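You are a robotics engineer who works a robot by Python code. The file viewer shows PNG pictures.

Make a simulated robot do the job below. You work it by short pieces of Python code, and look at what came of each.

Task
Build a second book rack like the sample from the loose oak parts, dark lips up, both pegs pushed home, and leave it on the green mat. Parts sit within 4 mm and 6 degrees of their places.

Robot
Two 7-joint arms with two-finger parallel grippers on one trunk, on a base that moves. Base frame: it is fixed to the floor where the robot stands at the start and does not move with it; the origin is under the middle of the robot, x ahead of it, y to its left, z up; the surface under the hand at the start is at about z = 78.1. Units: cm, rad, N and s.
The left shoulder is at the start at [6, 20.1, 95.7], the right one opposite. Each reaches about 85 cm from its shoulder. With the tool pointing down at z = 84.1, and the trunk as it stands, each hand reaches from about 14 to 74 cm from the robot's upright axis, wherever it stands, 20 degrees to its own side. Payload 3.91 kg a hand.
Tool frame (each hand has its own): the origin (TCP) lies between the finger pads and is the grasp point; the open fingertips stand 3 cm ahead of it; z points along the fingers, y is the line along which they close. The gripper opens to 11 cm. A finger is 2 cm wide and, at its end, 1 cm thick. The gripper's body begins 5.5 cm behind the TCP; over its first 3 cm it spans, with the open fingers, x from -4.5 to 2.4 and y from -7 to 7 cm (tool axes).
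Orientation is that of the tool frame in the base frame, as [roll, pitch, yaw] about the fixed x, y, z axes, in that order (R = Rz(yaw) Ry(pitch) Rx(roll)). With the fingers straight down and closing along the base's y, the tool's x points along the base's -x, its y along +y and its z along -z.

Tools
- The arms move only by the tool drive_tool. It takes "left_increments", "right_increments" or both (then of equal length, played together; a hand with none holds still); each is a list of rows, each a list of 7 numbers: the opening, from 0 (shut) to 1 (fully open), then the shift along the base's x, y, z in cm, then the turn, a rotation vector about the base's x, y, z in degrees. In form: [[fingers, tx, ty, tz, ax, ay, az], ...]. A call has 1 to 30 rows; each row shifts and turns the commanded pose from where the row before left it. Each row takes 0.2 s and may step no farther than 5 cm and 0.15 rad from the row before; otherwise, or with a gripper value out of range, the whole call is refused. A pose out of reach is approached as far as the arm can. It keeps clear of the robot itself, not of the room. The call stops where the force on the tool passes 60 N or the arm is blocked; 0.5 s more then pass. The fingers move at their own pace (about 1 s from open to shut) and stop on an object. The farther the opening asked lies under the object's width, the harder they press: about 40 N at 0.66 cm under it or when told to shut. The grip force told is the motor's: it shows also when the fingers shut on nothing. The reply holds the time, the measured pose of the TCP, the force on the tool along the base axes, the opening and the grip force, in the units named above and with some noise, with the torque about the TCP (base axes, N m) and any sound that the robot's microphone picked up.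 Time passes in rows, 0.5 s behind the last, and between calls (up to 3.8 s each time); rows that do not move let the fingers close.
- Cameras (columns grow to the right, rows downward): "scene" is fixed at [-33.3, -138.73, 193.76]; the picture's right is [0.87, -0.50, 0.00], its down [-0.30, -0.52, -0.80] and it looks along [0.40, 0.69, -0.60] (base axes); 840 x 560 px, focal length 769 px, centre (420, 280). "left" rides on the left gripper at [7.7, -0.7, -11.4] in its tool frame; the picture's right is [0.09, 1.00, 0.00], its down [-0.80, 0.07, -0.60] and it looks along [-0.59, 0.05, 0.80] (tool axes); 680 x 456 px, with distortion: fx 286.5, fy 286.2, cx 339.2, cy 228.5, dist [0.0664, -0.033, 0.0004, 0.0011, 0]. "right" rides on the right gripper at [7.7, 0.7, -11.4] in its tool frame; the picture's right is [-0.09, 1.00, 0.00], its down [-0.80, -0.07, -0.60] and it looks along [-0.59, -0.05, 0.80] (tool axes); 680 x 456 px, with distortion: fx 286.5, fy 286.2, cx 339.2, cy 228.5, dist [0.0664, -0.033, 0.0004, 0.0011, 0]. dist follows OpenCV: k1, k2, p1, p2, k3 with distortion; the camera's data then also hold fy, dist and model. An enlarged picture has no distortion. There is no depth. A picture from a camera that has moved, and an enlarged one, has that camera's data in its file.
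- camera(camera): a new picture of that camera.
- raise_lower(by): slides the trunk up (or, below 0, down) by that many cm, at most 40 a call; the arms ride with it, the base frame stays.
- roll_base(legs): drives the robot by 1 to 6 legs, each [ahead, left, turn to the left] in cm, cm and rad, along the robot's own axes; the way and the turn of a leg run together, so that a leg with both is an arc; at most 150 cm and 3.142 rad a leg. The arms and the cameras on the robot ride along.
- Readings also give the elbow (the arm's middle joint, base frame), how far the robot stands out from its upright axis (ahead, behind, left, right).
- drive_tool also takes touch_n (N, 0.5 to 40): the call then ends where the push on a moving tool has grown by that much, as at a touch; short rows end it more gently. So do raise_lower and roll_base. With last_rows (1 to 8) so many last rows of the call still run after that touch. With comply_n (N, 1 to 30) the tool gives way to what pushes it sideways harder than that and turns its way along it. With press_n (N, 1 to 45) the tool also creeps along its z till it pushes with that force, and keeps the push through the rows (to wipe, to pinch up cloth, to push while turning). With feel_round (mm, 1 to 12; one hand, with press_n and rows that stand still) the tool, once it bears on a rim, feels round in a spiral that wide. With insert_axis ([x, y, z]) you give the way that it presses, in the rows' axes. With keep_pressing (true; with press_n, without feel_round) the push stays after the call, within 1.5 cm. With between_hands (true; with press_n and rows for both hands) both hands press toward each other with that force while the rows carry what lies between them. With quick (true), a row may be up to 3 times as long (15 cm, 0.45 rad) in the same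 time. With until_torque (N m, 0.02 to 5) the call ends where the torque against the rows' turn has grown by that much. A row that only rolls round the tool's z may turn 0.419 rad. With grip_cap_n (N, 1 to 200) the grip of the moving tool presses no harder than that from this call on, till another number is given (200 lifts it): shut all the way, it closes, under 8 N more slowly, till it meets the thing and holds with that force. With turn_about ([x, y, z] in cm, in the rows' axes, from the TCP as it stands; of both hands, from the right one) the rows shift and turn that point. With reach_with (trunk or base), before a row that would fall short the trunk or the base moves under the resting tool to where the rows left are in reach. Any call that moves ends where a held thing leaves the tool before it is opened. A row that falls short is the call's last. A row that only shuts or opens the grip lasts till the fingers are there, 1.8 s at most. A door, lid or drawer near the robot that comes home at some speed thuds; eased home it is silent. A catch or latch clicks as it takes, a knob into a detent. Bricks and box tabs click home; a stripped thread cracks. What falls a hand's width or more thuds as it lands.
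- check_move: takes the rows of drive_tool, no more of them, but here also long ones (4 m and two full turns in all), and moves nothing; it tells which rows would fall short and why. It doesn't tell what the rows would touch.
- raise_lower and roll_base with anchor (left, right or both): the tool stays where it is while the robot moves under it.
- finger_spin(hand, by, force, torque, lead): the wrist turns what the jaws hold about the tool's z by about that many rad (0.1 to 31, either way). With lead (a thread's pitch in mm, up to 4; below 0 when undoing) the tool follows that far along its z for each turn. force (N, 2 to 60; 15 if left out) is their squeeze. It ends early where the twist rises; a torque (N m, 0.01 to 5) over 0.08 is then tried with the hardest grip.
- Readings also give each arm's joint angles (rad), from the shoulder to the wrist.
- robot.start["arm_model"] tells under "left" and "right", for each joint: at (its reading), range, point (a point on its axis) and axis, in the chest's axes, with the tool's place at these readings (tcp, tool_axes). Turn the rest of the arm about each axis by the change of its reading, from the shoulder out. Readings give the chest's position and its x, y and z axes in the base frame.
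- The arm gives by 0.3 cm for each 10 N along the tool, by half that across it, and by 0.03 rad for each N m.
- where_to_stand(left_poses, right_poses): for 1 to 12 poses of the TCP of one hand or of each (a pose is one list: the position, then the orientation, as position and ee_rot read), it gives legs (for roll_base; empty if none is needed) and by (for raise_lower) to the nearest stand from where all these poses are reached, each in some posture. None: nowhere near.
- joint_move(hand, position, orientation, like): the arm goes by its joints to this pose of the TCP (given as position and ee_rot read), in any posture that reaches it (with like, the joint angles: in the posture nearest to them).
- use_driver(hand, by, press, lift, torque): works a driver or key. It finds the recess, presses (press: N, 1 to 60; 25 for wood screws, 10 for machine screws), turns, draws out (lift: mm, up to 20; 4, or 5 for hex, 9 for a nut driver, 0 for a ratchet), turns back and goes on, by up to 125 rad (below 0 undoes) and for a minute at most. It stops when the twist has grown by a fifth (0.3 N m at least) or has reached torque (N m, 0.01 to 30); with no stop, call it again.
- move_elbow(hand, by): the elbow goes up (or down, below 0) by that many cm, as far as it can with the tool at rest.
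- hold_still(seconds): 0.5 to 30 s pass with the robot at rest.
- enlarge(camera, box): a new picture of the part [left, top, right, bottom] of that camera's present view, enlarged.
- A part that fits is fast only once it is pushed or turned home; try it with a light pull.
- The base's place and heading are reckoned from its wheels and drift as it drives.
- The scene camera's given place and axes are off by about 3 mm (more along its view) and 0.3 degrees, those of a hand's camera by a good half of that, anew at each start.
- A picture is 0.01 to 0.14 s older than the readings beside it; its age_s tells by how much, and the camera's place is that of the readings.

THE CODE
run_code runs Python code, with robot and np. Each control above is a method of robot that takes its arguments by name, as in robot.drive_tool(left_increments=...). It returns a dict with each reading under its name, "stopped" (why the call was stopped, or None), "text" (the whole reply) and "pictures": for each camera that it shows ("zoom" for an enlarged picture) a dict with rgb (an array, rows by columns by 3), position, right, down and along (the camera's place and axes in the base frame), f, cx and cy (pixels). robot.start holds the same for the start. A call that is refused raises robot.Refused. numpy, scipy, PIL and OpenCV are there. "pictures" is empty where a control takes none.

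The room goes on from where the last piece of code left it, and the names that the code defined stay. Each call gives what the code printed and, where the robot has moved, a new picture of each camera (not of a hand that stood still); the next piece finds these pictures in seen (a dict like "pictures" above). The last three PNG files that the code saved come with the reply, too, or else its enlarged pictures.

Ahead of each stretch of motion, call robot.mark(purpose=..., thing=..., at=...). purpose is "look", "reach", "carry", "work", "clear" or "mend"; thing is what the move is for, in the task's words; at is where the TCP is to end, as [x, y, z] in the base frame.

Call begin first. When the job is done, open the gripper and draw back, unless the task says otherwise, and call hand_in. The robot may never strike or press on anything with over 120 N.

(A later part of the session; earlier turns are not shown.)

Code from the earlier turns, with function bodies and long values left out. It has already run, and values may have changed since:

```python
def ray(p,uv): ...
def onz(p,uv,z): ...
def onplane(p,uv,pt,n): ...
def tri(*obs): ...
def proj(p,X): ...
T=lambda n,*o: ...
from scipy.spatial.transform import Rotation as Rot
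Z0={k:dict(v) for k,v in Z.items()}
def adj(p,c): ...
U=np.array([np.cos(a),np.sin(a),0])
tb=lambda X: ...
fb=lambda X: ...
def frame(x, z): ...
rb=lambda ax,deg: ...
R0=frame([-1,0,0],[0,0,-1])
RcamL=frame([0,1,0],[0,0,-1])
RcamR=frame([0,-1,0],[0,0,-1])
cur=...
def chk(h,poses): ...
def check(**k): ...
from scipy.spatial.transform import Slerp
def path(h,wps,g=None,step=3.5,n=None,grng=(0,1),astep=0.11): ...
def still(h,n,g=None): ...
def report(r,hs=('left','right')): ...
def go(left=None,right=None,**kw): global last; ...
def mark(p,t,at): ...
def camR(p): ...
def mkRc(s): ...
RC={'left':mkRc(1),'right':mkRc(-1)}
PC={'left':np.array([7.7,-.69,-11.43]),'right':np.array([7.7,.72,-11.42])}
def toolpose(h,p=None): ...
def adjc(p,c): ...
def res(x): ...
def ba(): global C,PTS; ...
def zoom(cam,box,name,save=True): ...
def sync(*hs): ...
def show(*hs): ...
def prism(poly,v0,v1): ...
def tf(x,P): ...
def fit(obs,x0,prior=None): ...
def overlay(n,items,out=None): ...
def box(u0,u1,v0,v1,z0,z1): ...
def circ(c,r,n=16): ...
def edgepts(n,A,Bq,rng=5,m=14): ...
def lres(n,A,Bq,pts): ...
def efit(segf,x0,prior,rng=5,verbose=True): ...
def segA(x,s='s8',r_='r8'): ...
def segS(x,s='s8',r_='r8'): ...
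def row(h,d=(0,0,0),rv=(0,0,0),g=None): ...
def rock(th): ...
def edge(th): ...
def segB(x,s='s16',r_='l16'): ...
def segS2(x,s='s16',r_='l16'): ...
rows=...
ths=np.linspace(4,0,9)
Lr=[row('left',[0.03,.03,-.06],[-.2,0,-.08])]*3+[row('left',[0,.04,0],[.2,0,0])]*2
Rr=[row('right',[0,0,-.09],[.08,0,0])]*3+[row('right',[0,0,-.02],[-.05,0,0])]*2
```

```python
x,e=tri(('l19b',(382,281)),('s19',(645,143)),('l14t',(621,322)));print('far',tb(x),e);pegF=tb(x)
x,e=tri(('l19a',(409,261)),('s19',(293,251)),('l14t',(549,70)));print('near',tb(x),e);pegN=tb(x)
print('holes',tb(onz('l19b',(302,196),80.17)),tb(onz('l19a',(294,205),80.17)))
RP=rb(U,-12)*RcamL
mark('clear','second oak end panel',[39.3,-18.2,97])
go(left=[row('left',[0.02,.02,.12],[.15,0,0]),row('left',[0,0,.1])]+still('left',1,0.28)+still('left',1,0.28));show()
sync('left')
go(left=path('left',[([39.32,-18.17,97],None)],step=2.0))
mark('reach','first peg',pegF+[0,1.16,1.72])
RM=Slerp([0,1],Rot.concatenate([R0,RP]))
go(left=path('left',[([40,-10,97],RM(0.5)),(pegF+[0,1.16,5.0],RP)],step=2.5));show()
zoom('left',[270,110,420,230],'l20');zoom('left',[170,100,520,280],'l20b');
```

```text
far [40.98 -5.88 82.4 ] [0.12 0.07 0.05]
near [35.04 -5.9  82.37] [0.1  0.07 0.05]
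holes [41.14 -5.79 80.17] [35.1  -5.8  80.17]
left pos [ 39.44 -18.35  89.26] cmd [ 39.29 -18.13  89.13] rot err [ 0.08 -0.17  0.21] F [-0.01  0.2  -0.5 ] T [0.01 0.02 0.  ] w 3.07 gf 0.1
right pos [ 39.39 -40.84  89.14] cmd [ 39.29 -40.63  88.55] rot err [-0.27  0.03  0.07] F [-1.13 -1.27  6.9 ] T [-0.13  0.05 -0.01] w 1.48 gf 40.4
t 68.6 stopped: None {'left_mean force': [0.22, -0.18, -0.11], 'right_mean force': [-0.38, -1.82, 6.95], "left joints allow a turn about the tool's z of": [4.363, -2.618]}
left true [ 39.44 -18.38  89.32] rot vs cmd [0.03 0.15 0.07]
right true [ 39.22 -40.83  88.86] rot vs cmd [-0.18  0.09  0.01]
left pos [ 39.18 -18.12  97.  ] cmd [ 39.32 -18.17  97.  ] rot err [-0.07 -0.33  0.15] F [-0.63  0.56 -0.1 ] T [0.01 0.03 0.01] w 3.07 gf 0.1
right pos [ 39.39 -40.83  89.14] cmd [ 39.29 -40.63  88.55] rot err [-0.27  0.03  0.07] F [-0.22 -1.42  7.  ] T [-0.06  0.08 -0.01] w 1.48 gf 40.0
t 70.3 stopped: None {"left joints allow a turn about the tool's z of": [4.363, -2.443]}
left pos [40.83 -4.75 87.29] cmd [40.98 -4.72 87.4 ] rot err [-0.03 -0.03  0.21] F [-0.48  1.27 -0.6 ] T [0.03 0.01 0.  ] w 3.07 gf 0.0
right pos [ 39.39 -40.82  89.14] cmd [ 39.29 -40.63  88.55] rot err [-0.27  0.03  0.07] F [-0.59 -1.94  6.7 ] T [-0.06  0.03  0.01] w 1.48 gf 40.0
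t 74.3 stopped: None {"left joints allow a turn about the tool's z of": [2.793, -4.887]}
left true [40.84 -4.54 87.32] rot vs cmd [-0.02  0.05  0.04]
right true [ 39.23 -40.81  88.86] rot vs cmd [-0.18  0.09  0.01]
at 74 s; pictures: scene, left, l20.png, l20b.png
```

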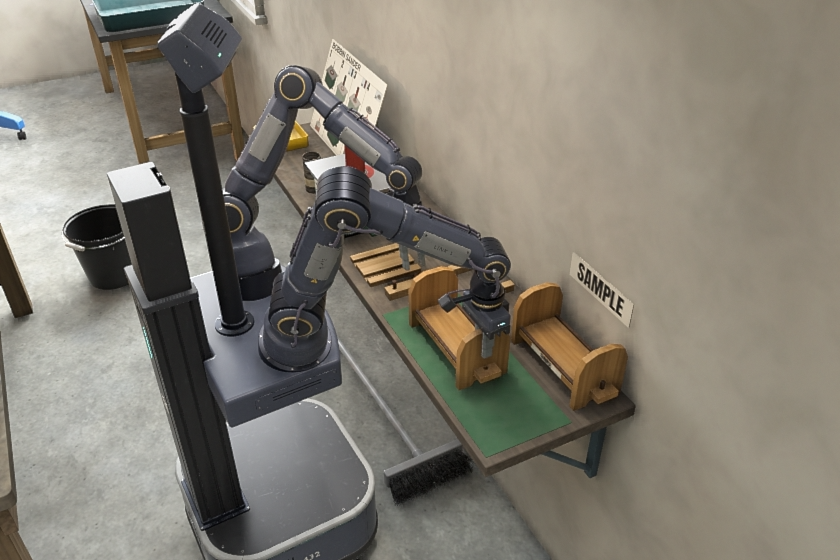

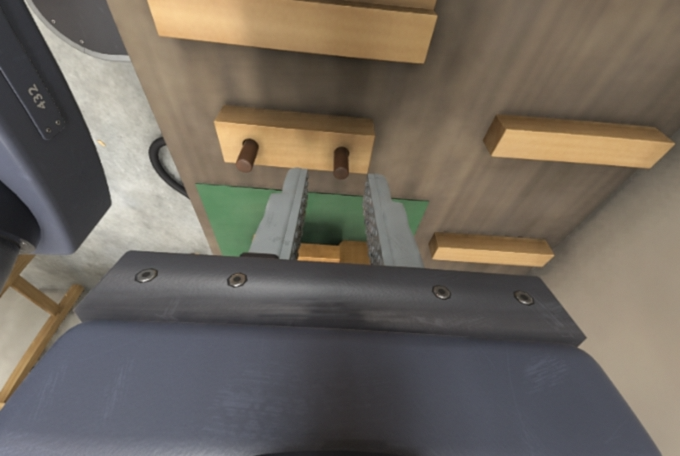

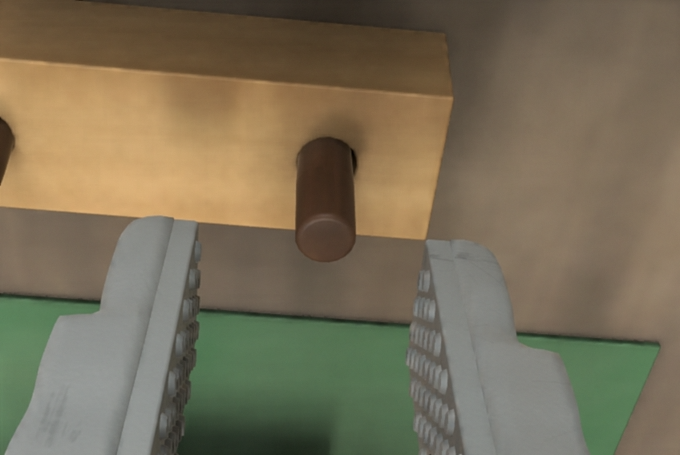

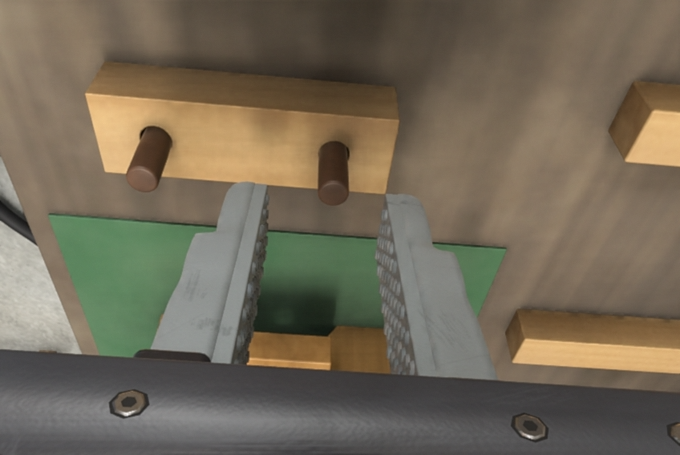

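```python
print('top',tb(onz('l20',(325,237),82.33)),'hole',tb(onz('l20',(326,163),80.17)))
x,e=tri(('l20',(325,237)),('l19b',(382,281)),('l14t',(621,322)));print(tb(x),e)
for uv in[(453,96),(427,239)]: print(tb(onz('l20',uv,80.17)))
print('dia',np.linalg.norm(onz('l20',(295,232),82.25)-onz('l20',(356,235),82.25)),np.linalg.norm(onz('l20',(296,160),80.17)-onz('l20',(357,165),80.17)))
p,R=toolpose('left')
for uv in[(198,221),(427,240),(196,352),(408,362)]:
    print(uv,R.inv().apply(onplane('l20',uv,p+R.apply([0,0,3]),R.apply([0,0,1]))-p))
zoom('scene',[380,235,470,310],'s20');
for y in(-1.53,1.53): print(proj('s20',[p+R.apply([x,y,3]) for x in(-1,1)]))
```

```text
top [41.12 -5.73 82.33] hole [41.11 -5.76 80.17]
[41.06 -5.81 82.35] [0.11 0.07 0.15]
[43.11 -4.25 80.17]
[43.15 -7.24 80.17]
dia 1.0038627390279222 1.0848294655280115
(198, 221) [ 0.99 -1.62  3.  ]
(427, 240) [0.98 1.64 3.  ]
(196, 352) [-1.18 -1.61  3.  ]
(408, 362) [-1.08  1.65  3.  ]
[[314.57 255.88]
 [288.28 234.48]]
[[399.54 230.76]
 [372.65 209.7 ]]
at 74 s; pictures: s20.png
```

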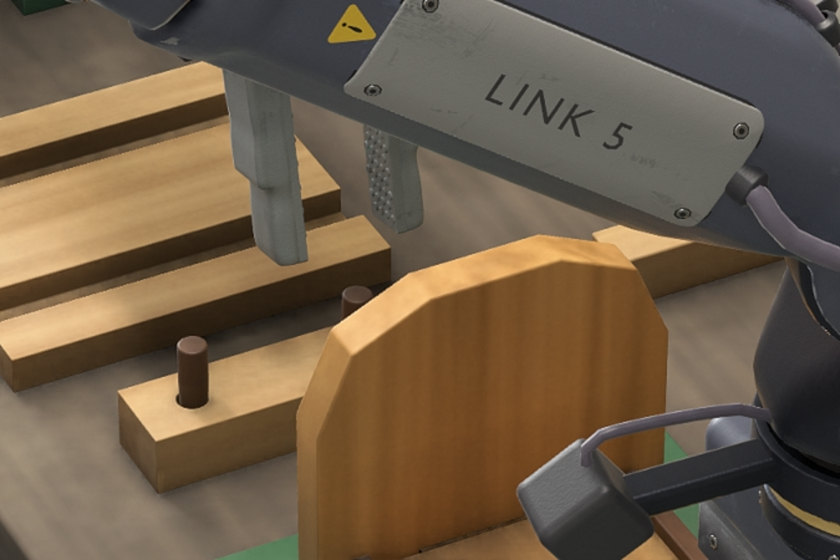

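```python
sync('left')
go(left=path('left',[([41.08,-4.58,85.6],RP),([41.1,-4.59,84.0],RP)],step=1.0,g=0.19)+still('left',2,0.19));show('left')
zoom('left',[280,130,400,230],'l21a')
go(left=still('left',3,0.0));show('left')
zoom('left',[280,130,400,230],'l21b');
```

```text
left pos [41.17 -4.58 84.  ] cmd [41.1  -4.59 84.  ] rot err [0.08 0.31 0.02] F [-1.1   0.03 -0.4 ] T [-0.    0.01 -0.02] w 2.07 gf 0.1
right pos [ 39.39 -40.82  89.14] cmd [ 39.29 -40.63  88.55] rot err [-0.27  0.03  0.07] F [ 0.38 -1.38  5.6 ] T [-0.12  0.01 -0.03] w 1.48 gf 40.0
t 76.2 stopped: None {'left_mean force': [0.11, -0.14, 0.26], 'right_mean force': [0.1, -2.02, 6.84], "left joints allow a turn about the tool's z of": [2.793, -4.887]}
left true [41.16 -4.43 84.01] rot vs cmd [0.2  0.39 0.09]
left pos [41.15 -4.6  84.04] cmd [41.1  -4.59 84.  ] rot err [-0.09 -0.09  0.16] F [ 0.7  -0.06 -0.1 ] T [0.04 0.02 0.02] w 0.85 gf 40.6
right pos [ 39.39 -40.82  89.14] cmd [ 39.29 -40.63  88.55] rot err [-0.16 -0.03 -0.21] F [ 0.11 -1.8   6.4 ] T [-0.08  0.06 -0.02] w 1.48 gf 39.9
t 77.6 stopped: None {'left_mean force': [-0.12, -0.09, 0.4], 'right_mean force': [-0.32, -1.91, 6.51], "left joints allow a turn about the tool's z of": [2.793, -4.887]}
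left true [41.05 -4.46 83.97] rot vs cmd [0.05 0.   0.06]
at 78 s; pictures: scene, left, l21a.png, l21b.png
```

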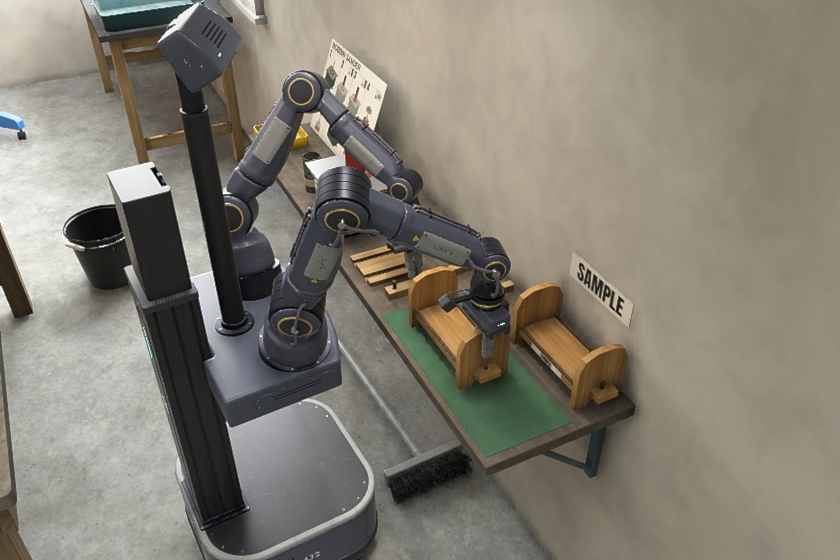

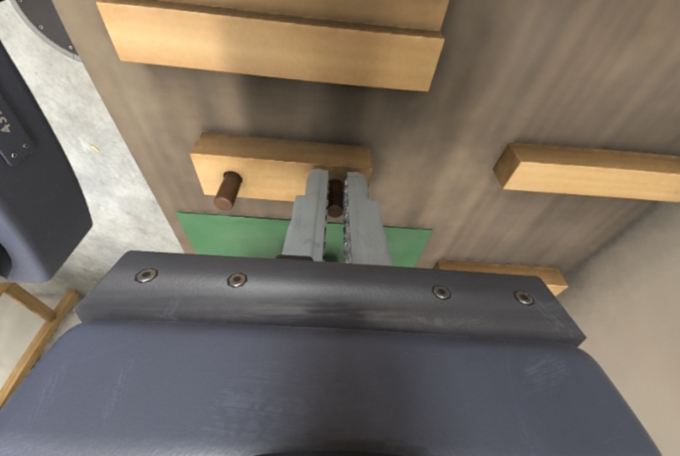

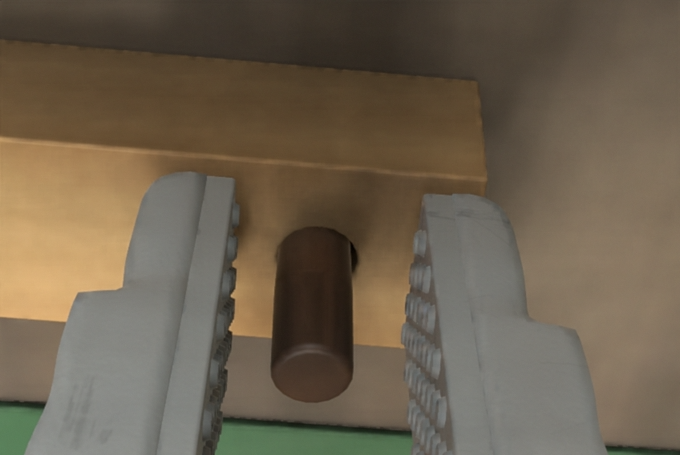

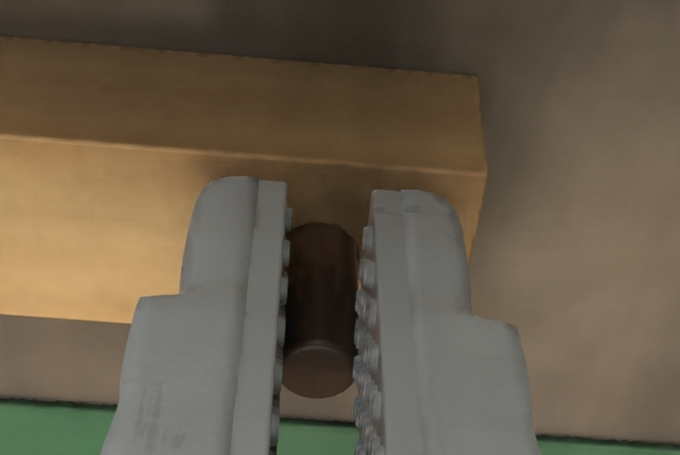

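```python
gP=toolpose('left')
ptop=gP[1].inv().apply(onz('l21b',(319,370),82.33)-gP[0]);phole=gP[1].inv().apply(onz('l21b',(321,253),80.17)-gP[0]);print(ptop,phole)
mark('carry','first peg',[39.3,-15.8,88.9])
go(left=[row('left',[0,0,d]) for d in(.15,.3,.4,.5,.5,.5,.5)],touch_n=8);show('left')
zoom('left',[280,110,400,230],'l22');zoom('scene',[385,240,445,290],'s22');
```

```text
[-0.89  0.03  1.87] [-0.44 -0.    3.98]
left pos [41.19 -4.64 86.86] cmd [41.1  -4.59 86.85] rot err [-0.03 -0.09 -0.01] F [ 0.52 -0.37  0.4 ] T [-0.02  0.01  0.01] w 0.85 gf 40.1
right pos [ 39.39 -40.82  89.14] cmd [ 39.29 -40.63  88.55] rot err [-0.16 -0.03 -0.21] F [ 0.12 -2.    6.7 ] T [-0.15  0.03  0.  ] w 1.48 gf 39.5
t 79.7 stopped: None {"left joints allow a turn about the tool's z of": [2.793, -4.887]}
left true [41.13 -4.6  87.08] rot vs cmd [ 0.04 -0.12  0.06]
at 80 s; pictures: scene, left, l22.png, s22.png
```

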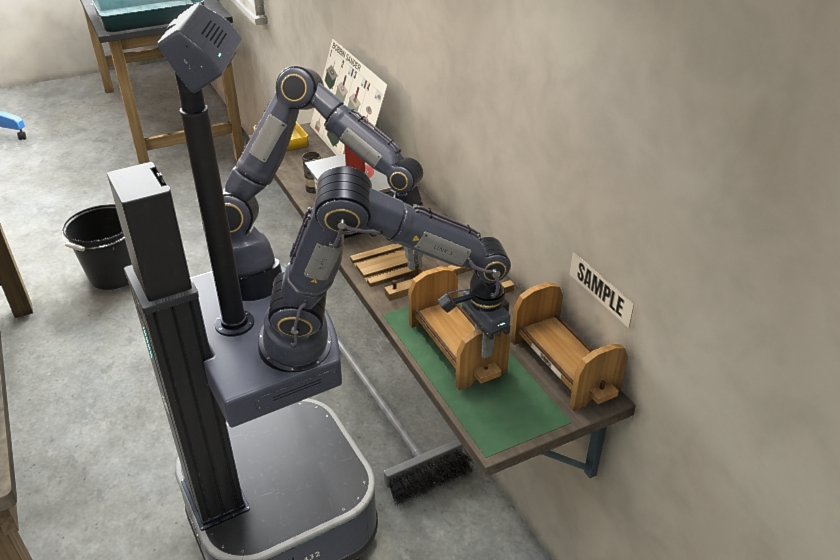

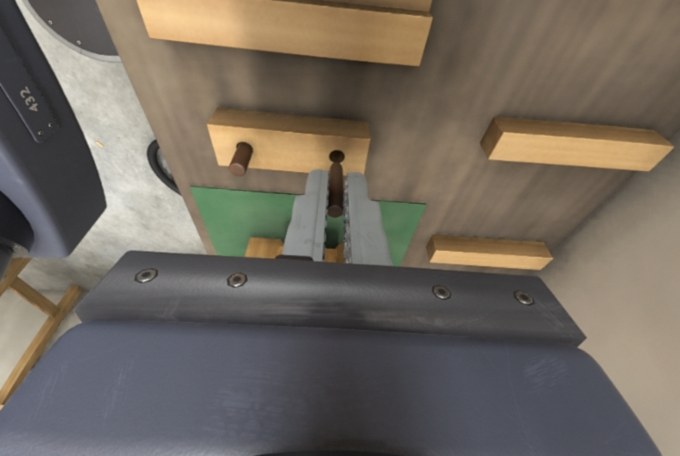

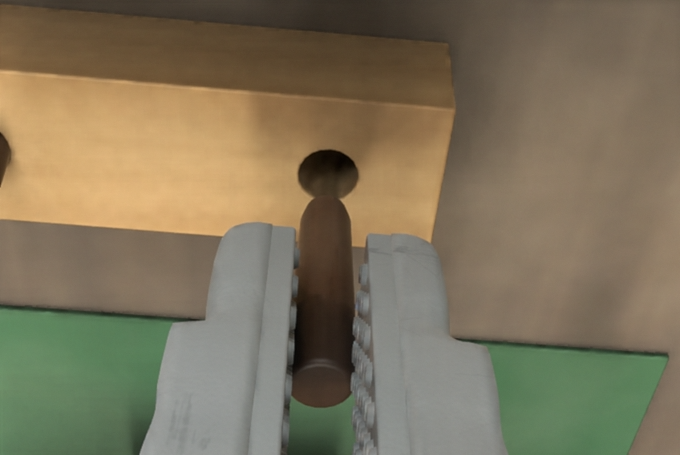

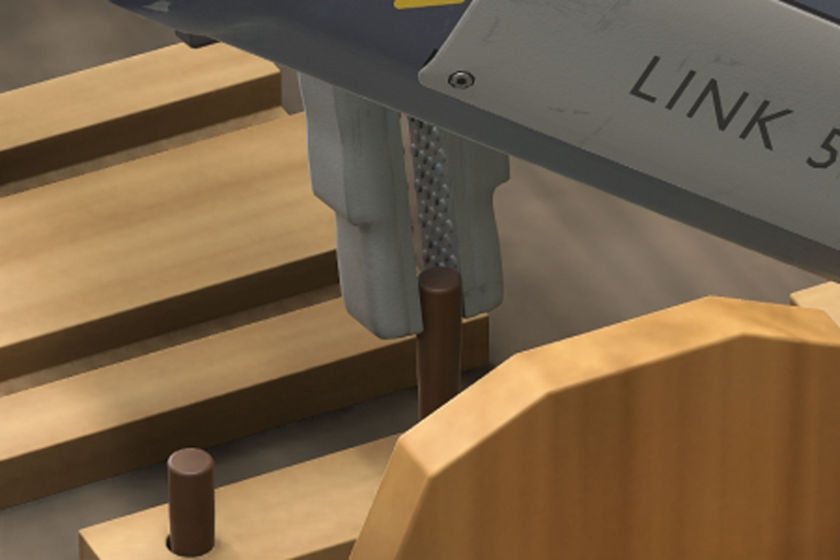

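```python
go(left=path('left',[([40.6,-7,89.6],RP),([39.5,-12.5,90.2],RP),([39.3,-15.2,89.0],RP)],step=1.5)+still('left',2));show('left')
zoom('left',[275,110,405,230],'l23');zoom('left',[190,60,490,260],'l23b');zoom('scene',[385,215,485,315],'s23');
```

```text
left pos [ 39.36 -15.3   89.03] cmd [ 39.3 -15.2  89. ] rot err [-0.15 -0.09  0.11] F [ 0.86 -1.05 -0.1 ] T [ 0.02 -0.02  0.01] w 0.85 gf 40.1
right pos [ 39.39 -40.82  89.14] cmd [ 39.29 -40.63  88.55] rot err [-0.09 -0.03 -0.21] F [-1.41 -1.49  6.4 ] T [-0.07  0.09  0.01] w 1.48 gf 40.2
t 82.5 stopped: None {'left_mean force': [-0.22, -0.25, 0.12], 'right_mean force': [-0.43, -1.76, 6.5], "left joints allow a turn about the tool's z of": [2.793, -4.363]}
left true [ 39.28 -15.19  89.04] rot vs cmd [ 0.04 -0.08  0.03]
at 83 s; pictures: scene, left, l23.png, l23b.png, s23.png
```

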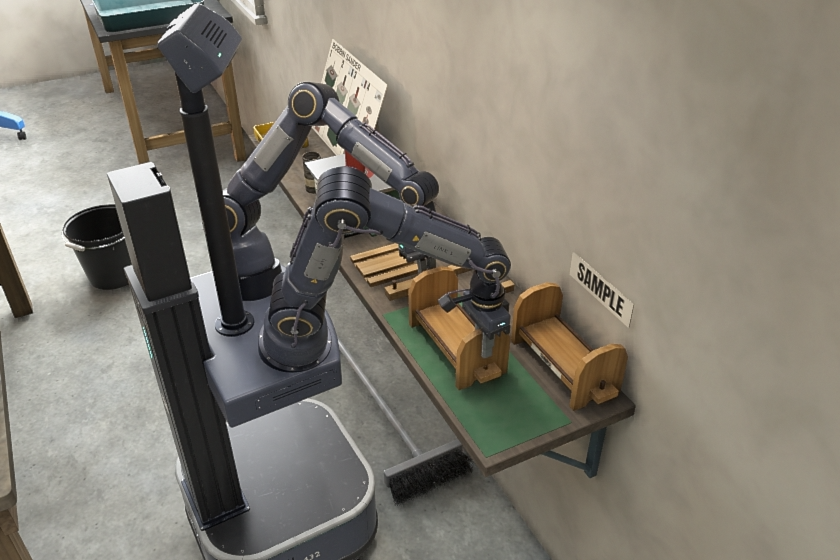

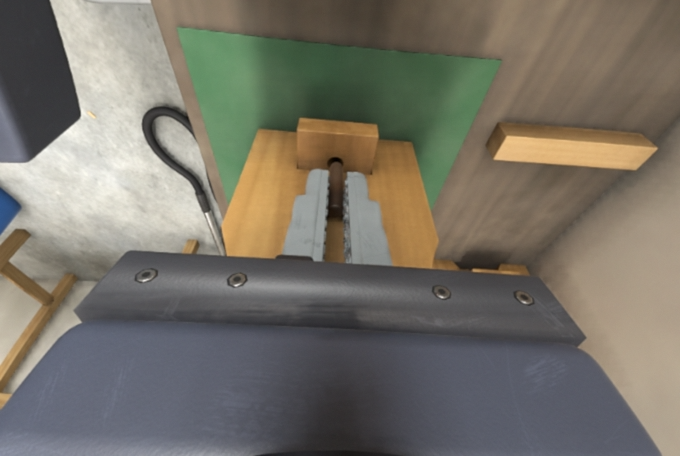

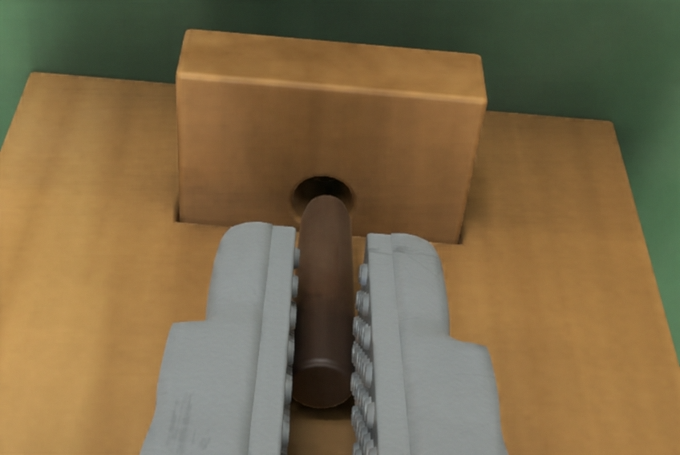

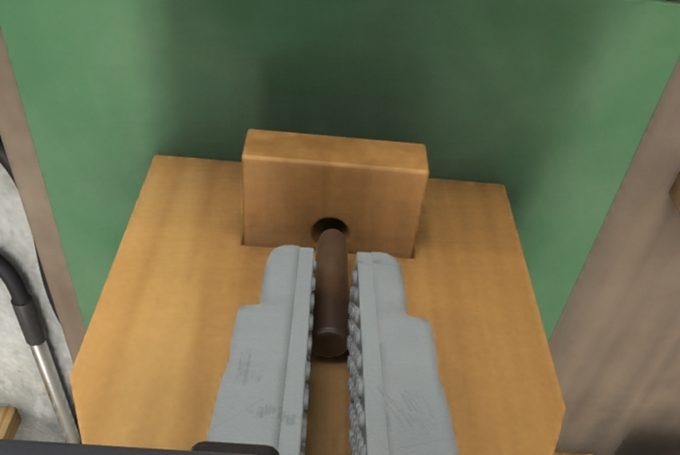

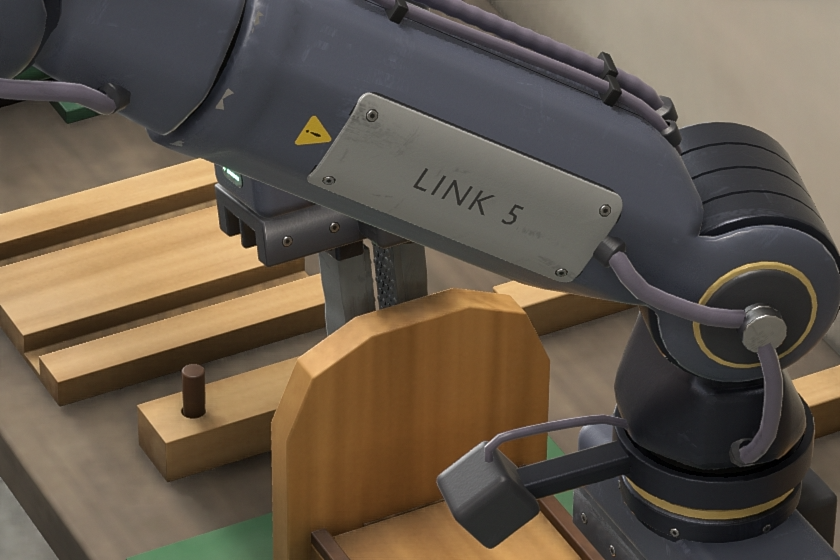

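```python
p,R=toolpose('left',Z0['l23'])
for z in(82.55,82.65,82.75):
    print(z,'hole',tb(onz('l23',(323,201),z)),'corners',tb(onz('l23',(176,74),z)),tb(onz('l23',(487,101),z)),tb(onz('l23',(179,221),z)),tb(onz('l23',(459,243),z)))
print('feet',tb(onz('l23',(31,71),78.15)),tb(onz('l23',(612,121),78.15)))
ax=(phole-ptop)/np.linalg.norm(phole-ptop)
for L in(0,2.16,3.6,3.8,4.0): 
    q=p+R.apply(ptop+ax*L);print(L,tb(q),proj('l23',q))
print('holder hole vs tcp',tb(onz('l22',(328,175),80.17)-toolpose('left',Z0['l22'])[0]))
```

```text
82.55 hole [ 39.22 -16.77  82.55] corners [ 36.71 -14.57  82.55] [ 41.72 -14.58  82.55] [ 36.69 -17.45  82.55] [ 41.74 -17.45  82.55]
82.65 hole [ 39.22 -16.7   82.65] corners [ 36.72 -14.51  82.65] [ 41.7  -14.52  82.65] [ 36.7  -17.37  82.65] [ 41.73 -17.37  82.65]
82.75 hole [ 39.22 -16.63  82.75] corners [ 36.73 -14.46  82.75] [ 41.68 -14.46  82.75] [ 36.71 -17.29  82.75] [ 41.71 -17.29  82.75]
feet [ 33.2  -17.34  78.15] [ 45.2  -17.35  78.15]
0 [ 39.31 -16.45  87.39] [[322.51 384.14]]
2.16 [ 39.28 -16.45  85.23] [[324.18 286.4 ]]
3.6 [ 39.26 -16.44  83.79] [[325.15 229.76]]
3.8 [ 39.26 -16.44  83.59] [[325.27 222.36]]
4.0 [ 39.26 -16.44  83.39] [[325.4  215.07]]
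holder hole vs tcp [ 0.01 -1.33 -6.91]
at 83 s; pictures: none, as the robot has not moved
```

```python
mark('work','first peg into the left tenon',[39.25,-15.46,85.9])
rows=[row('left',[-.03,-.14,-.15]),row('left',[-.02,-.12,-.3]),row('left',[0,0,-.4])]+[row('left',[0,0,-.35])]*4+[row('left',[0,0,-.2])]*4
r=go(left=rows+still('left',3),touch_n=6);show()
zoom('left',[275,130,405,250],'l24');
```

```text
left pos [ 39.38 -15.57  87.53] cmd [ 39.38 -15.57  87.53] rot err [-0.03 -0.09  0.11] F [-0.13 -1.11 -3.3 ] T [ 0.05 -0.02  0.01] w 0.85 gf 39.8
right pos [ 39.4  -40.86  89.14] cmd [ 39.29 -40.63  88.55] rot err [ 0.03  0.03 -0.04] F [-1.21  0.13  0.2 ] T [ 0.   -0.01  0.  ] w 1.48 gf 40.3
t 84.4 stopped: stopped in row 7 (left hand): the force on the tool changed by as much as was asked; the commanded pose now lies on the row's line, as far along as the tool got {"left joints allow a turn about the tool's z of": [2.793, -4.363], 'stopped in row 7 (left hand)': "the force on the tool changed by as much as was asked; the commanded pose now lies on the row's line, as far along as the tool got"}
left true [ 39.23 -15.48  87.71] rot vs cmd [0.17 0.02 0.04]
right true [ 39.28 -40.64  88.75] rot vs cmd [ 0.09  0.14 -0.04]
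at 84 s; pictures: scene, left, l24.png
```

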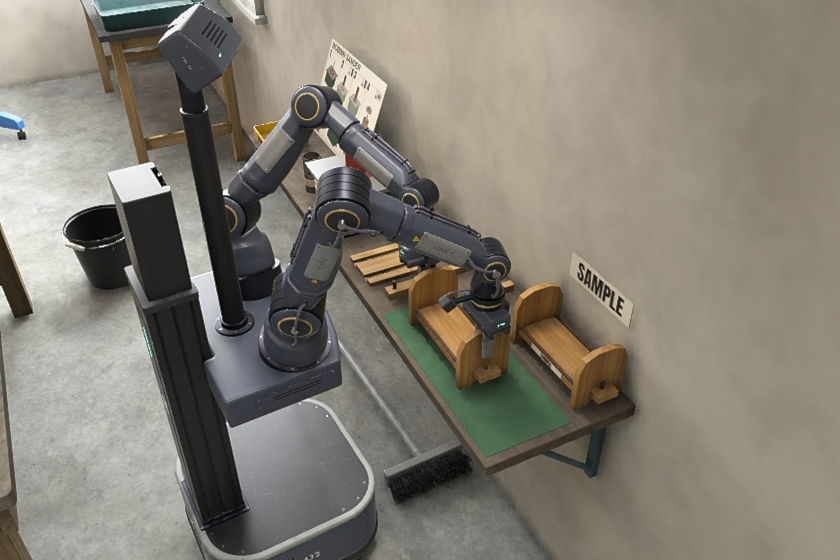

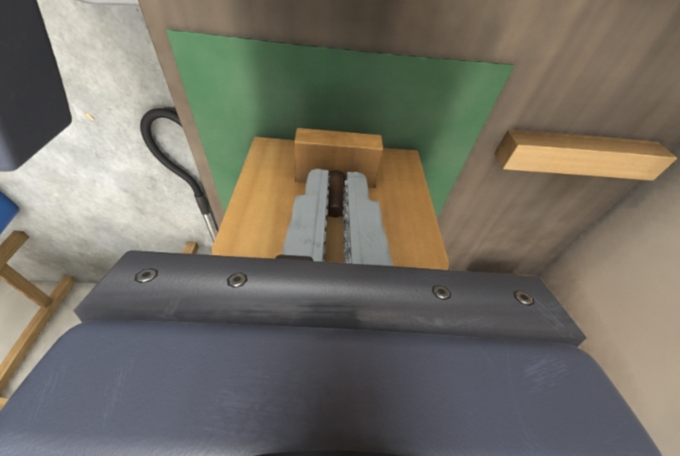

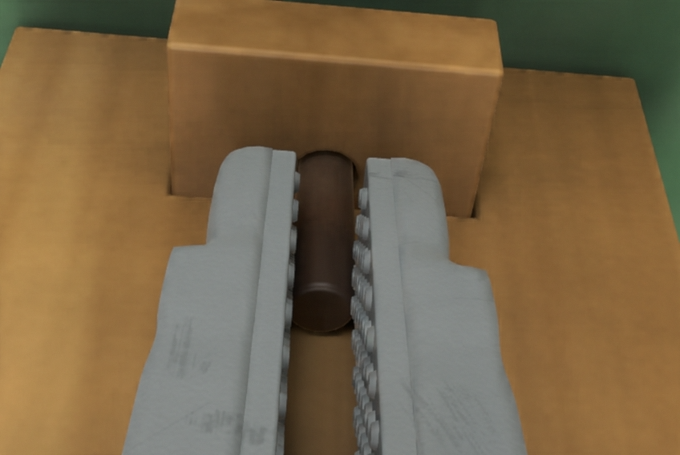

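```python
sync('left')
rows=[row('left',[0,0,-.2])]*9
r=go(left=rows+still('left',3),touch_n=35);show()
zoom('left',[275,130,405,250],'l25');
```

```text
left pos [ 39.42 -15.57  86.65] cmd [ 39.23 -15.48  85.91] rot err [-0.72 -0.17 -0.03] F [-1.85  4.1  14.3 ] T [-0.09  0.1   0.  ] w 0.85 gf 39.8
right pos [ 39.4  -40.84  89.14] cmd [ 39.29 -40.63  88.55] rot err [-0.09  0.03 -0.04] F [ 0.28  0.32 -0.3 ] T [ 0.01 -0.03  0.02] w 1.48 gf 40.0
t 87.0 stopped: None {'left_mean force': [-2.12, 4.23, 13.8], 'right_mean force': [0.45, 0.09, -0.21], "left joints allow a turn about the tool's z of": [2.793, -4.538]}
left true [ 39.29 -15.59  86.71] rot vs cmd [-0.56 -0.11  0.01]
right true [ 39.29 -40.63  88.75] rot vs cmd [-0.01  0.13 -0.01]
at 87 s; pictures: scene, left, l25.png
```

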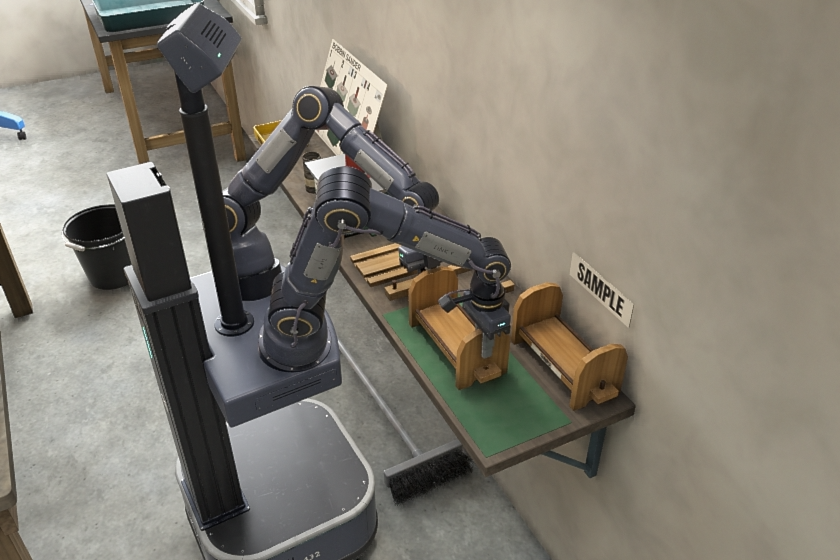

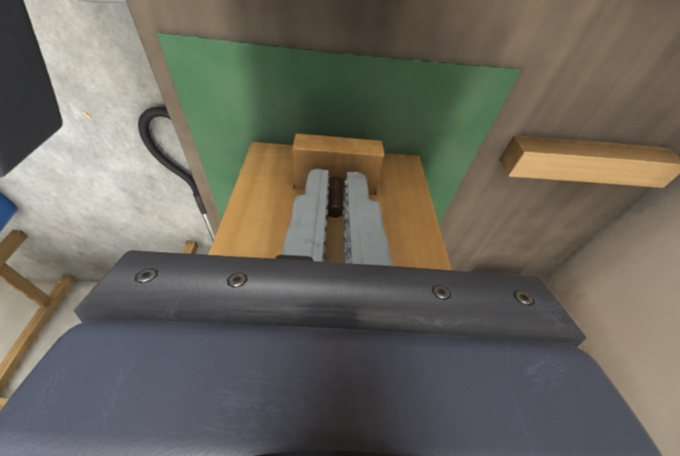

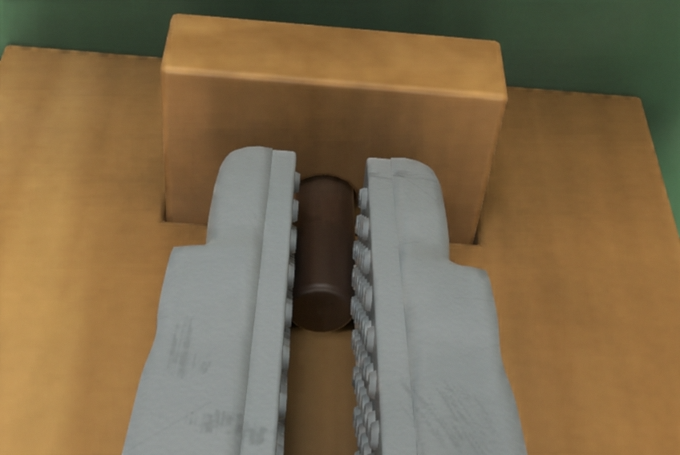

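```python
rows=[row('left',[-.012,.025,-.18],[.08,0,0])]*5
r=go(left=rows+still('left',3),touch_n=30);show()
zoom('left',[275,130,405,250],'l26');
```

```text
left pos [ 39.33 -15.64  85.76] cmd [ 39.17 -15.36  85.01] rot err [-1.23 -0.22 -0.02] F [ 0.93  1.16 18.5 ] T [-0.12  0.06 -0.01] w 0.85 gf 39.6
right pos [ 39.4  -40.85  89.14] cmd [ 39.29 -40.63  88.55] rot err [ 0.03  0.03 -0.04] F [-0.26 -0.62  0.4 ] T [ 0.02 -0.04 -0.01] w 1.48 gf 40.0
t 88.8 stopped: None {'left_mean force': [0.74, 0.98, 18.1], 'right_mean force': [-0.19, 0.15, 0.1], "left joints allow a turn about the tool's z of": [2.793, -4.538], 'heard': 'snap'}
left true [ 39.29 -15.38  85.87] rot vs cmd [-1.09 -0.14 -0.08]
right true [ 39.29 -40.63  88.75] rot vs cmd [ 0.05  0.14 -0.01]
at 89 s; pictures: scene, left, l26.png
```

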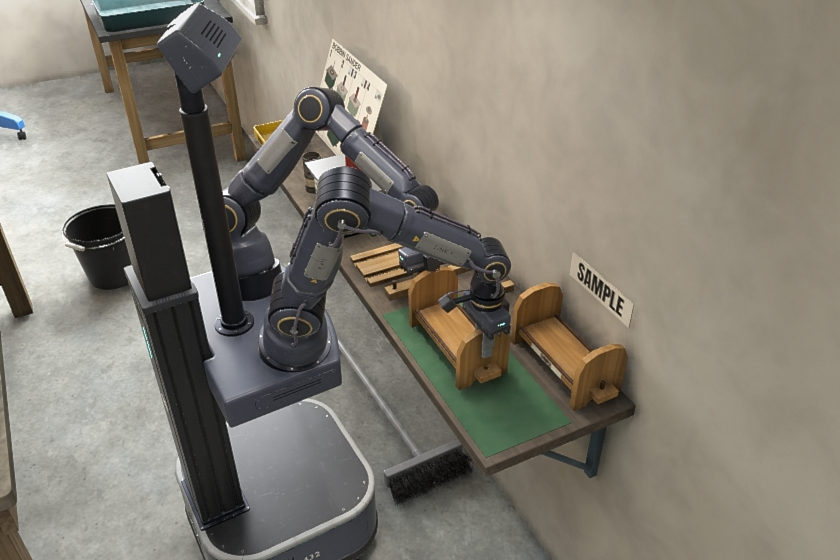

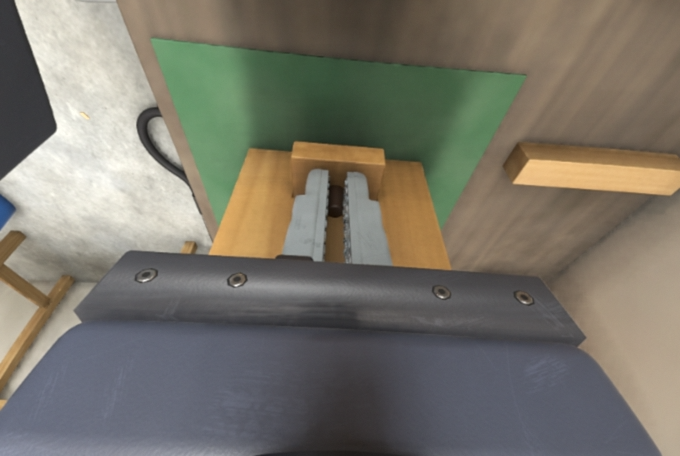

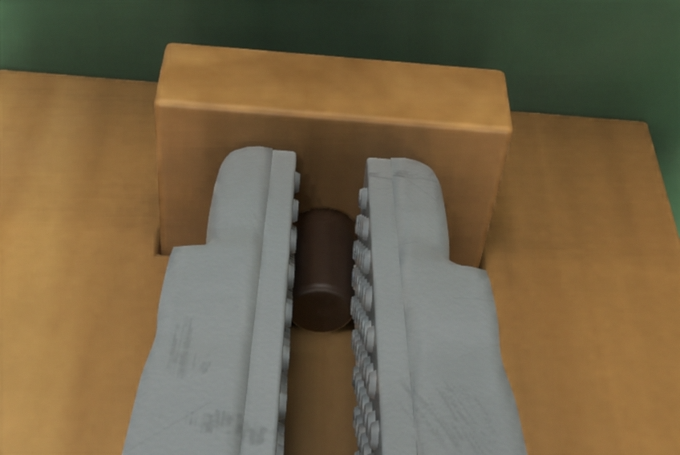

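```python
def proud(n,h,rimuv,ptop,ax):
    p,R=toolpose(h,Z0[n]);Ls=np.arange(1,3,0.01);side=np.cross([0,1,0],ax)
    q=proj(n,p+R.apply(ptop+Ls[:,None]*ax+0.55*side));return Ls[np.abs(q[:,1]-rimuv[1]).argmin()]
print('proud',proud('l25','left',(327,174),ptop,ax),proud('l26','left',(326,207),ptop,ax))
mark('work','light pull on the first peg',[39.25,-15.4,85.95])
rows=[row('left',[.015,-.005,.22],[-.2,0,0])]*4
r=go(left=rows+still('left',3));show()
zoom('left',[275,130,405,250],'l27');
```

```text
proud 2.3800000000000012 1.5900000000000005
left pos [ 39.28 -15.48  85.84] cmd [ 39.23 -15.38  85.89] rot err [-0.03  0.29  0.04] F [ 0.62 -1.97 -1.1 ] T [-0.08 -0.04  0.02] w 0.85 gf 40.3
right pos [ 39.4  -40.86  89.14] cmd [ 39.29 -40.63  88.55] rot err [0.08 0.09 0.02] F [ 0.07  0.51 -0.4 ] T [-0.01 -0.04  0.04] w 1.48 gf 39.8
t 90.3 stopped: None {'left_mean force': [0.72, -1.21, -1.11], 'right_mean force': [-0.29, 0.88, -1.01], "left joints allow a turn about the tool's z of": [2.793, -4.538]}
left true [ 39.22 -15.43  86.  ] rot vs cmd [-0.1   0.29  0.07]
right true [ 39.29 -40.65  88.75] rot vs cmd [0.08 0.14 0.  ]
at 90 s; pictures: scene, l27.png
```

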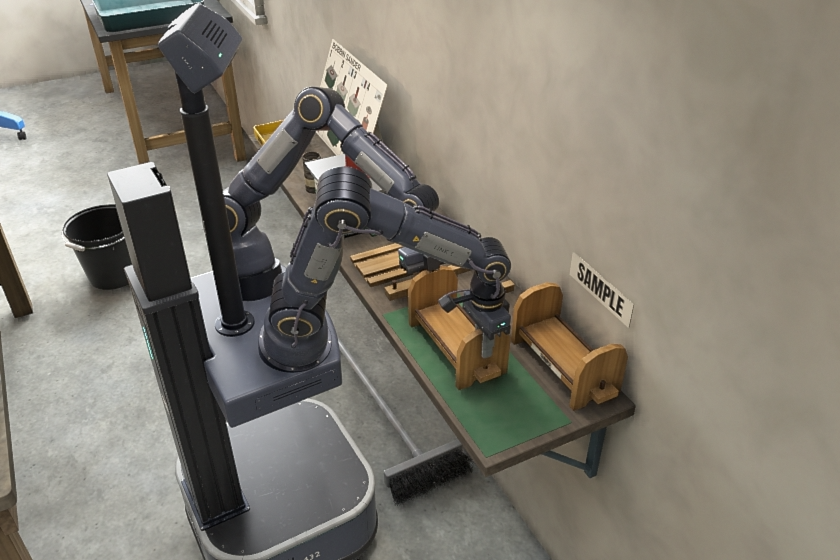

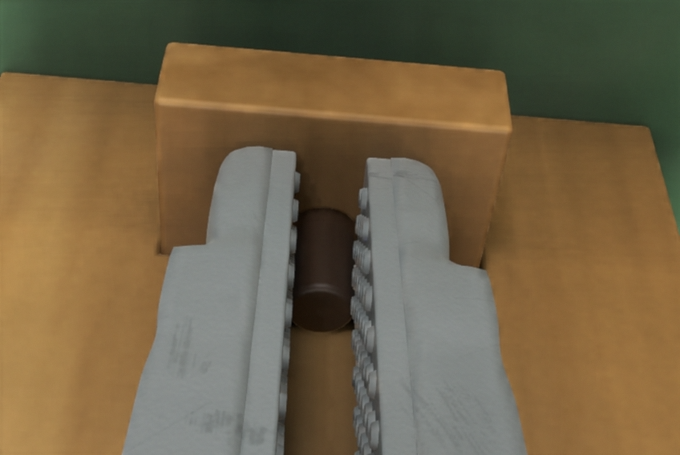

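```python
mark('clear','first peg',[43,11,103])
go(left=[row('left',[0,-.02,-.04])]+still('left',2,0.24))
go(left=path('left',[([39.25,-14.2,88.5],RP),([40,-7,95],RP),([43,11,103],RP)],step=2.8));show()
pc=Z0['r18'];pc=robot.camera(camera='right')['pictures']['right']
zoom('scene',[430,285,490,325],'s28')
M=camR(pc)
E=np.array(box(-1.25,1.25,-1.25,1.25,-2.6,-0.3))
Q=tb(pc['position']+E.reshape(-1,3)@M.T).reshape(-1,2,3)
overlay('s28',[(np.zeros(6),Q,(255,0,0))])
```

```text
left pos [ 39.27 -15.51  85.89] cmd [ 39.23 -15.4   85.85] rot err [0.03 0.29 0.04] F [ 0.51 -0.07  0.8 ] T [ 0.02  0.02 -0.03] w 2.66 gf 0.1
right pos [ 39.4  -40.86  89.14] cmd [ 39.29 -40.63  88.55] rot err [0.08 0.09 0.02] F [-0.48 -0.43 -0.3 ] T [ 0.   -0.02  0.  ] w 1.48 gf 39.9
t 91.2 stopped: None {'left_mean force': [0.01, 0.13, 0.39], 'right_mean force': [-0.22, 0.07, -0.24], "left joints allow a turn about the tool's z of": [2.793, -4.538]}
left pos [ 42.87  10.8  102.91] cmd [ 43.  11. 103.] rot err [-0.2   0.31  0.08] F [-0.22  0.29 -0.1 ] T [-0.02  0.01  0.01] w 2.66 gf 0.1
right pos [ 39.4  -40.84  89.14] cmd [ 39.29 -40.63  88.55] rot err [-0.03 -0.03 -0.1 ] F [ 0.51 -0.07 -0.1 ] T [-0.08 -0.05 -0.02] w 1.48 gf 40.2
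t 95.2 stopped: None {"left joints allow a turn about the tool's z of": [2.618, -4.363]}
left true [ 42.9   10.94 102.97] rot vs cmd [-0.2   0.37  0.13]
right true [ 39.35 -40.84  89.1 ] rot vs cmd [-0.03  0.07 -0.02]
at 95 s; pictures: scene, left, s28.png, s28_o.png
```

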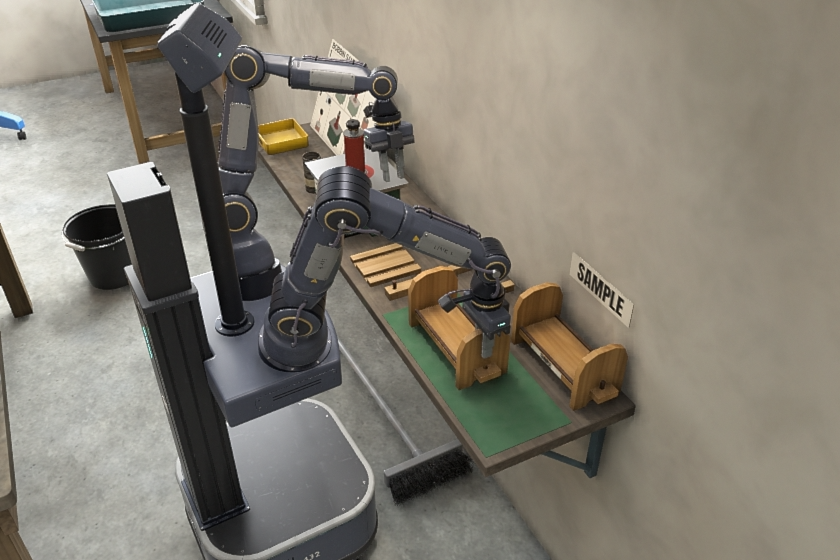

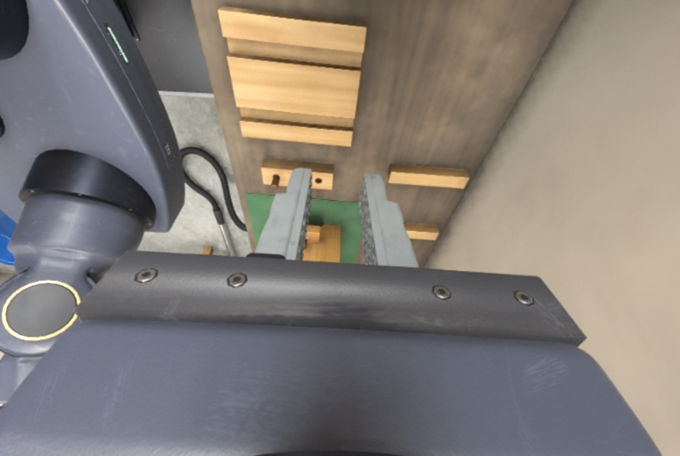

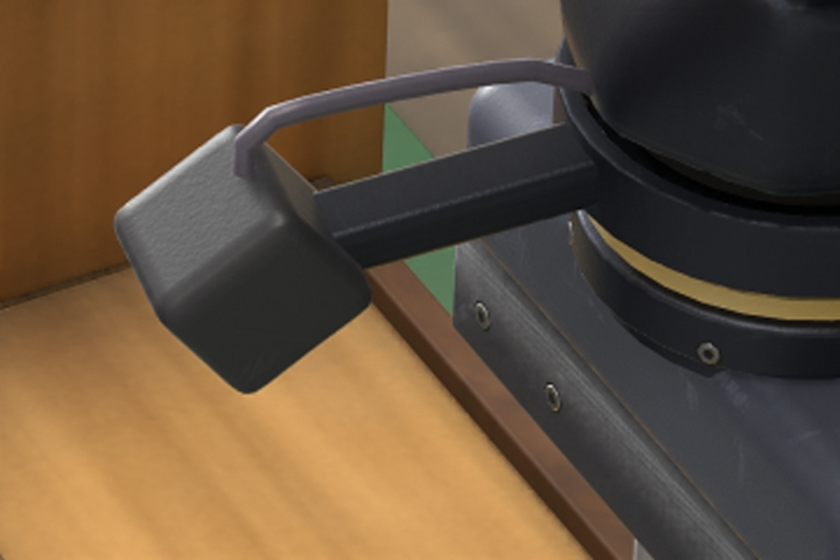

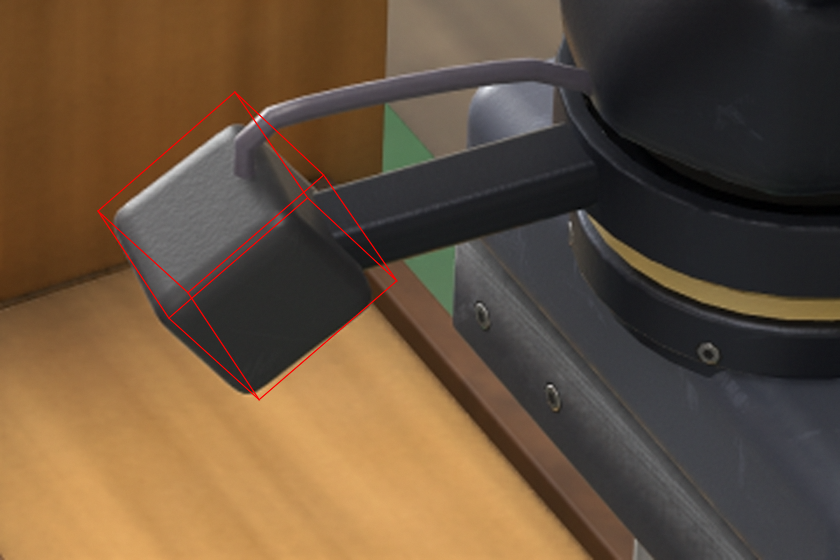

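```python
RQ=rb(U,12)*RcamR
tcp=fb(pegN+[0,-1.16,1.65])
Qc=tb(tcp+RQ.apply(PC['right']+E.reshape(-1,3)@RC['right'].T));print(Qc.min(0),Qc.max(0))
mark('clear','first oak end panel',[39.3,-40.8,97])
go(right=still('right',2,0.28))
sync('right');q=tb(cur['right'][0])
go(right=path('right',[([q[0],q[1],97.3],None)],step=2.0))
zoom('scene',[445,325,520,395],'s29')
mark('reach','second peg',pegN+[0,-1.16,1.65])
RM=Slerp([0,1],Rot.concatenate([R0,RQ]))
rows=path('right',[([38,-30,99],RM(0.35)),([36,-15,98.5],RM(0.8)),([35.05,-7.6,94],RQ),(pegN+[0,-1.16,5.0],RQ)],step=2.8)
print(robot.check_move(right_increments=rows)['text'])
go(right=rows+still('right',2));show('right')
zoom('right',[270,110,420,230],'r30');zoom('scene',[355,215,475,315],'s30');
```

```text
[ 32.85 -19.85  92.83] [ 35.64 -16.26  96.27]
left pos [ 42.87  10.8  102.91] cmd [ 43.  11. 103.] rot err [-0.26  0.31  0.08] F [-0.49 -0.13 -0.1 ] T [ 0.05 -0.02 -0.02] w 2.66 gf 0.1
right pos [ 39.41 -40.83  89.16] cmd [ 39.29 -40.63  88.55] rot err [-0.03 -0.03 -0.1 ] F [0.29 0.12 0.  ] T [0.02 0.   0.03] w 3.08 gf 0.0
t 96.2 stopped: None {'left_mean force': [0.04, 0.04, -0.09], 'right_mean force': [-0.23, -0.07, -0.51], "right joints allow a turn about the tool's z of": [3.316, -2.793]}
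left pos [ 42.87  10.8  102.91] cmd [ 43.  11. 103.] rot err [-0.26  0.31  0.08] F [-0.37 -0.52 -0.3 ] T [ 0.02 -0.02 -0.02] w 2.66 gf 0.1
right pos [ 39.36 -40.65  97.23] cmd [ 39.36 -40.84  97.3 ] rot err [-0.09 -0.15 -0.08] F [-0.58 -0.34  0.2 ] T [0.03 0.   0.  ] w 3.08 gf 0.0
t 98.2 stopped: None {"right joints allow a turn about the tool's z of": [3.316, -2.618]}
every row is in reach
left pos [ 43.    10.86 103.01] cmd [ 43.  11. 103.] rot err [-0.26  0.31  0.08] F [-0.16 -0.61 -1.4 ] T [-0.01 -0.03  0.03] w 2.66 gf 0.0
right pos [35.2  -6.86 87.2 ] cmd [35.04 -7.06 87.37] rot err [ 0.09 -0.31 -0.17] F [-0.18 -0.41 -0.8 ] T [0.03 0.03 0.03] w 3.08 gf 0.1
t 103.2 stopped: None {'left_mean force': [-0.28, 0.05, -0.19], 'right_mean force': [0.19, -0.09, 0.03], "right joints allow a turn about the tool's z of": [5.236, -2.793]}
right true [35.28 -6.85 87.16] rot vs cmd [ 0.02 -0.44 -0.21]
at 103 s; pictures: scene, right, s29.png, r30.png, s30.png
```

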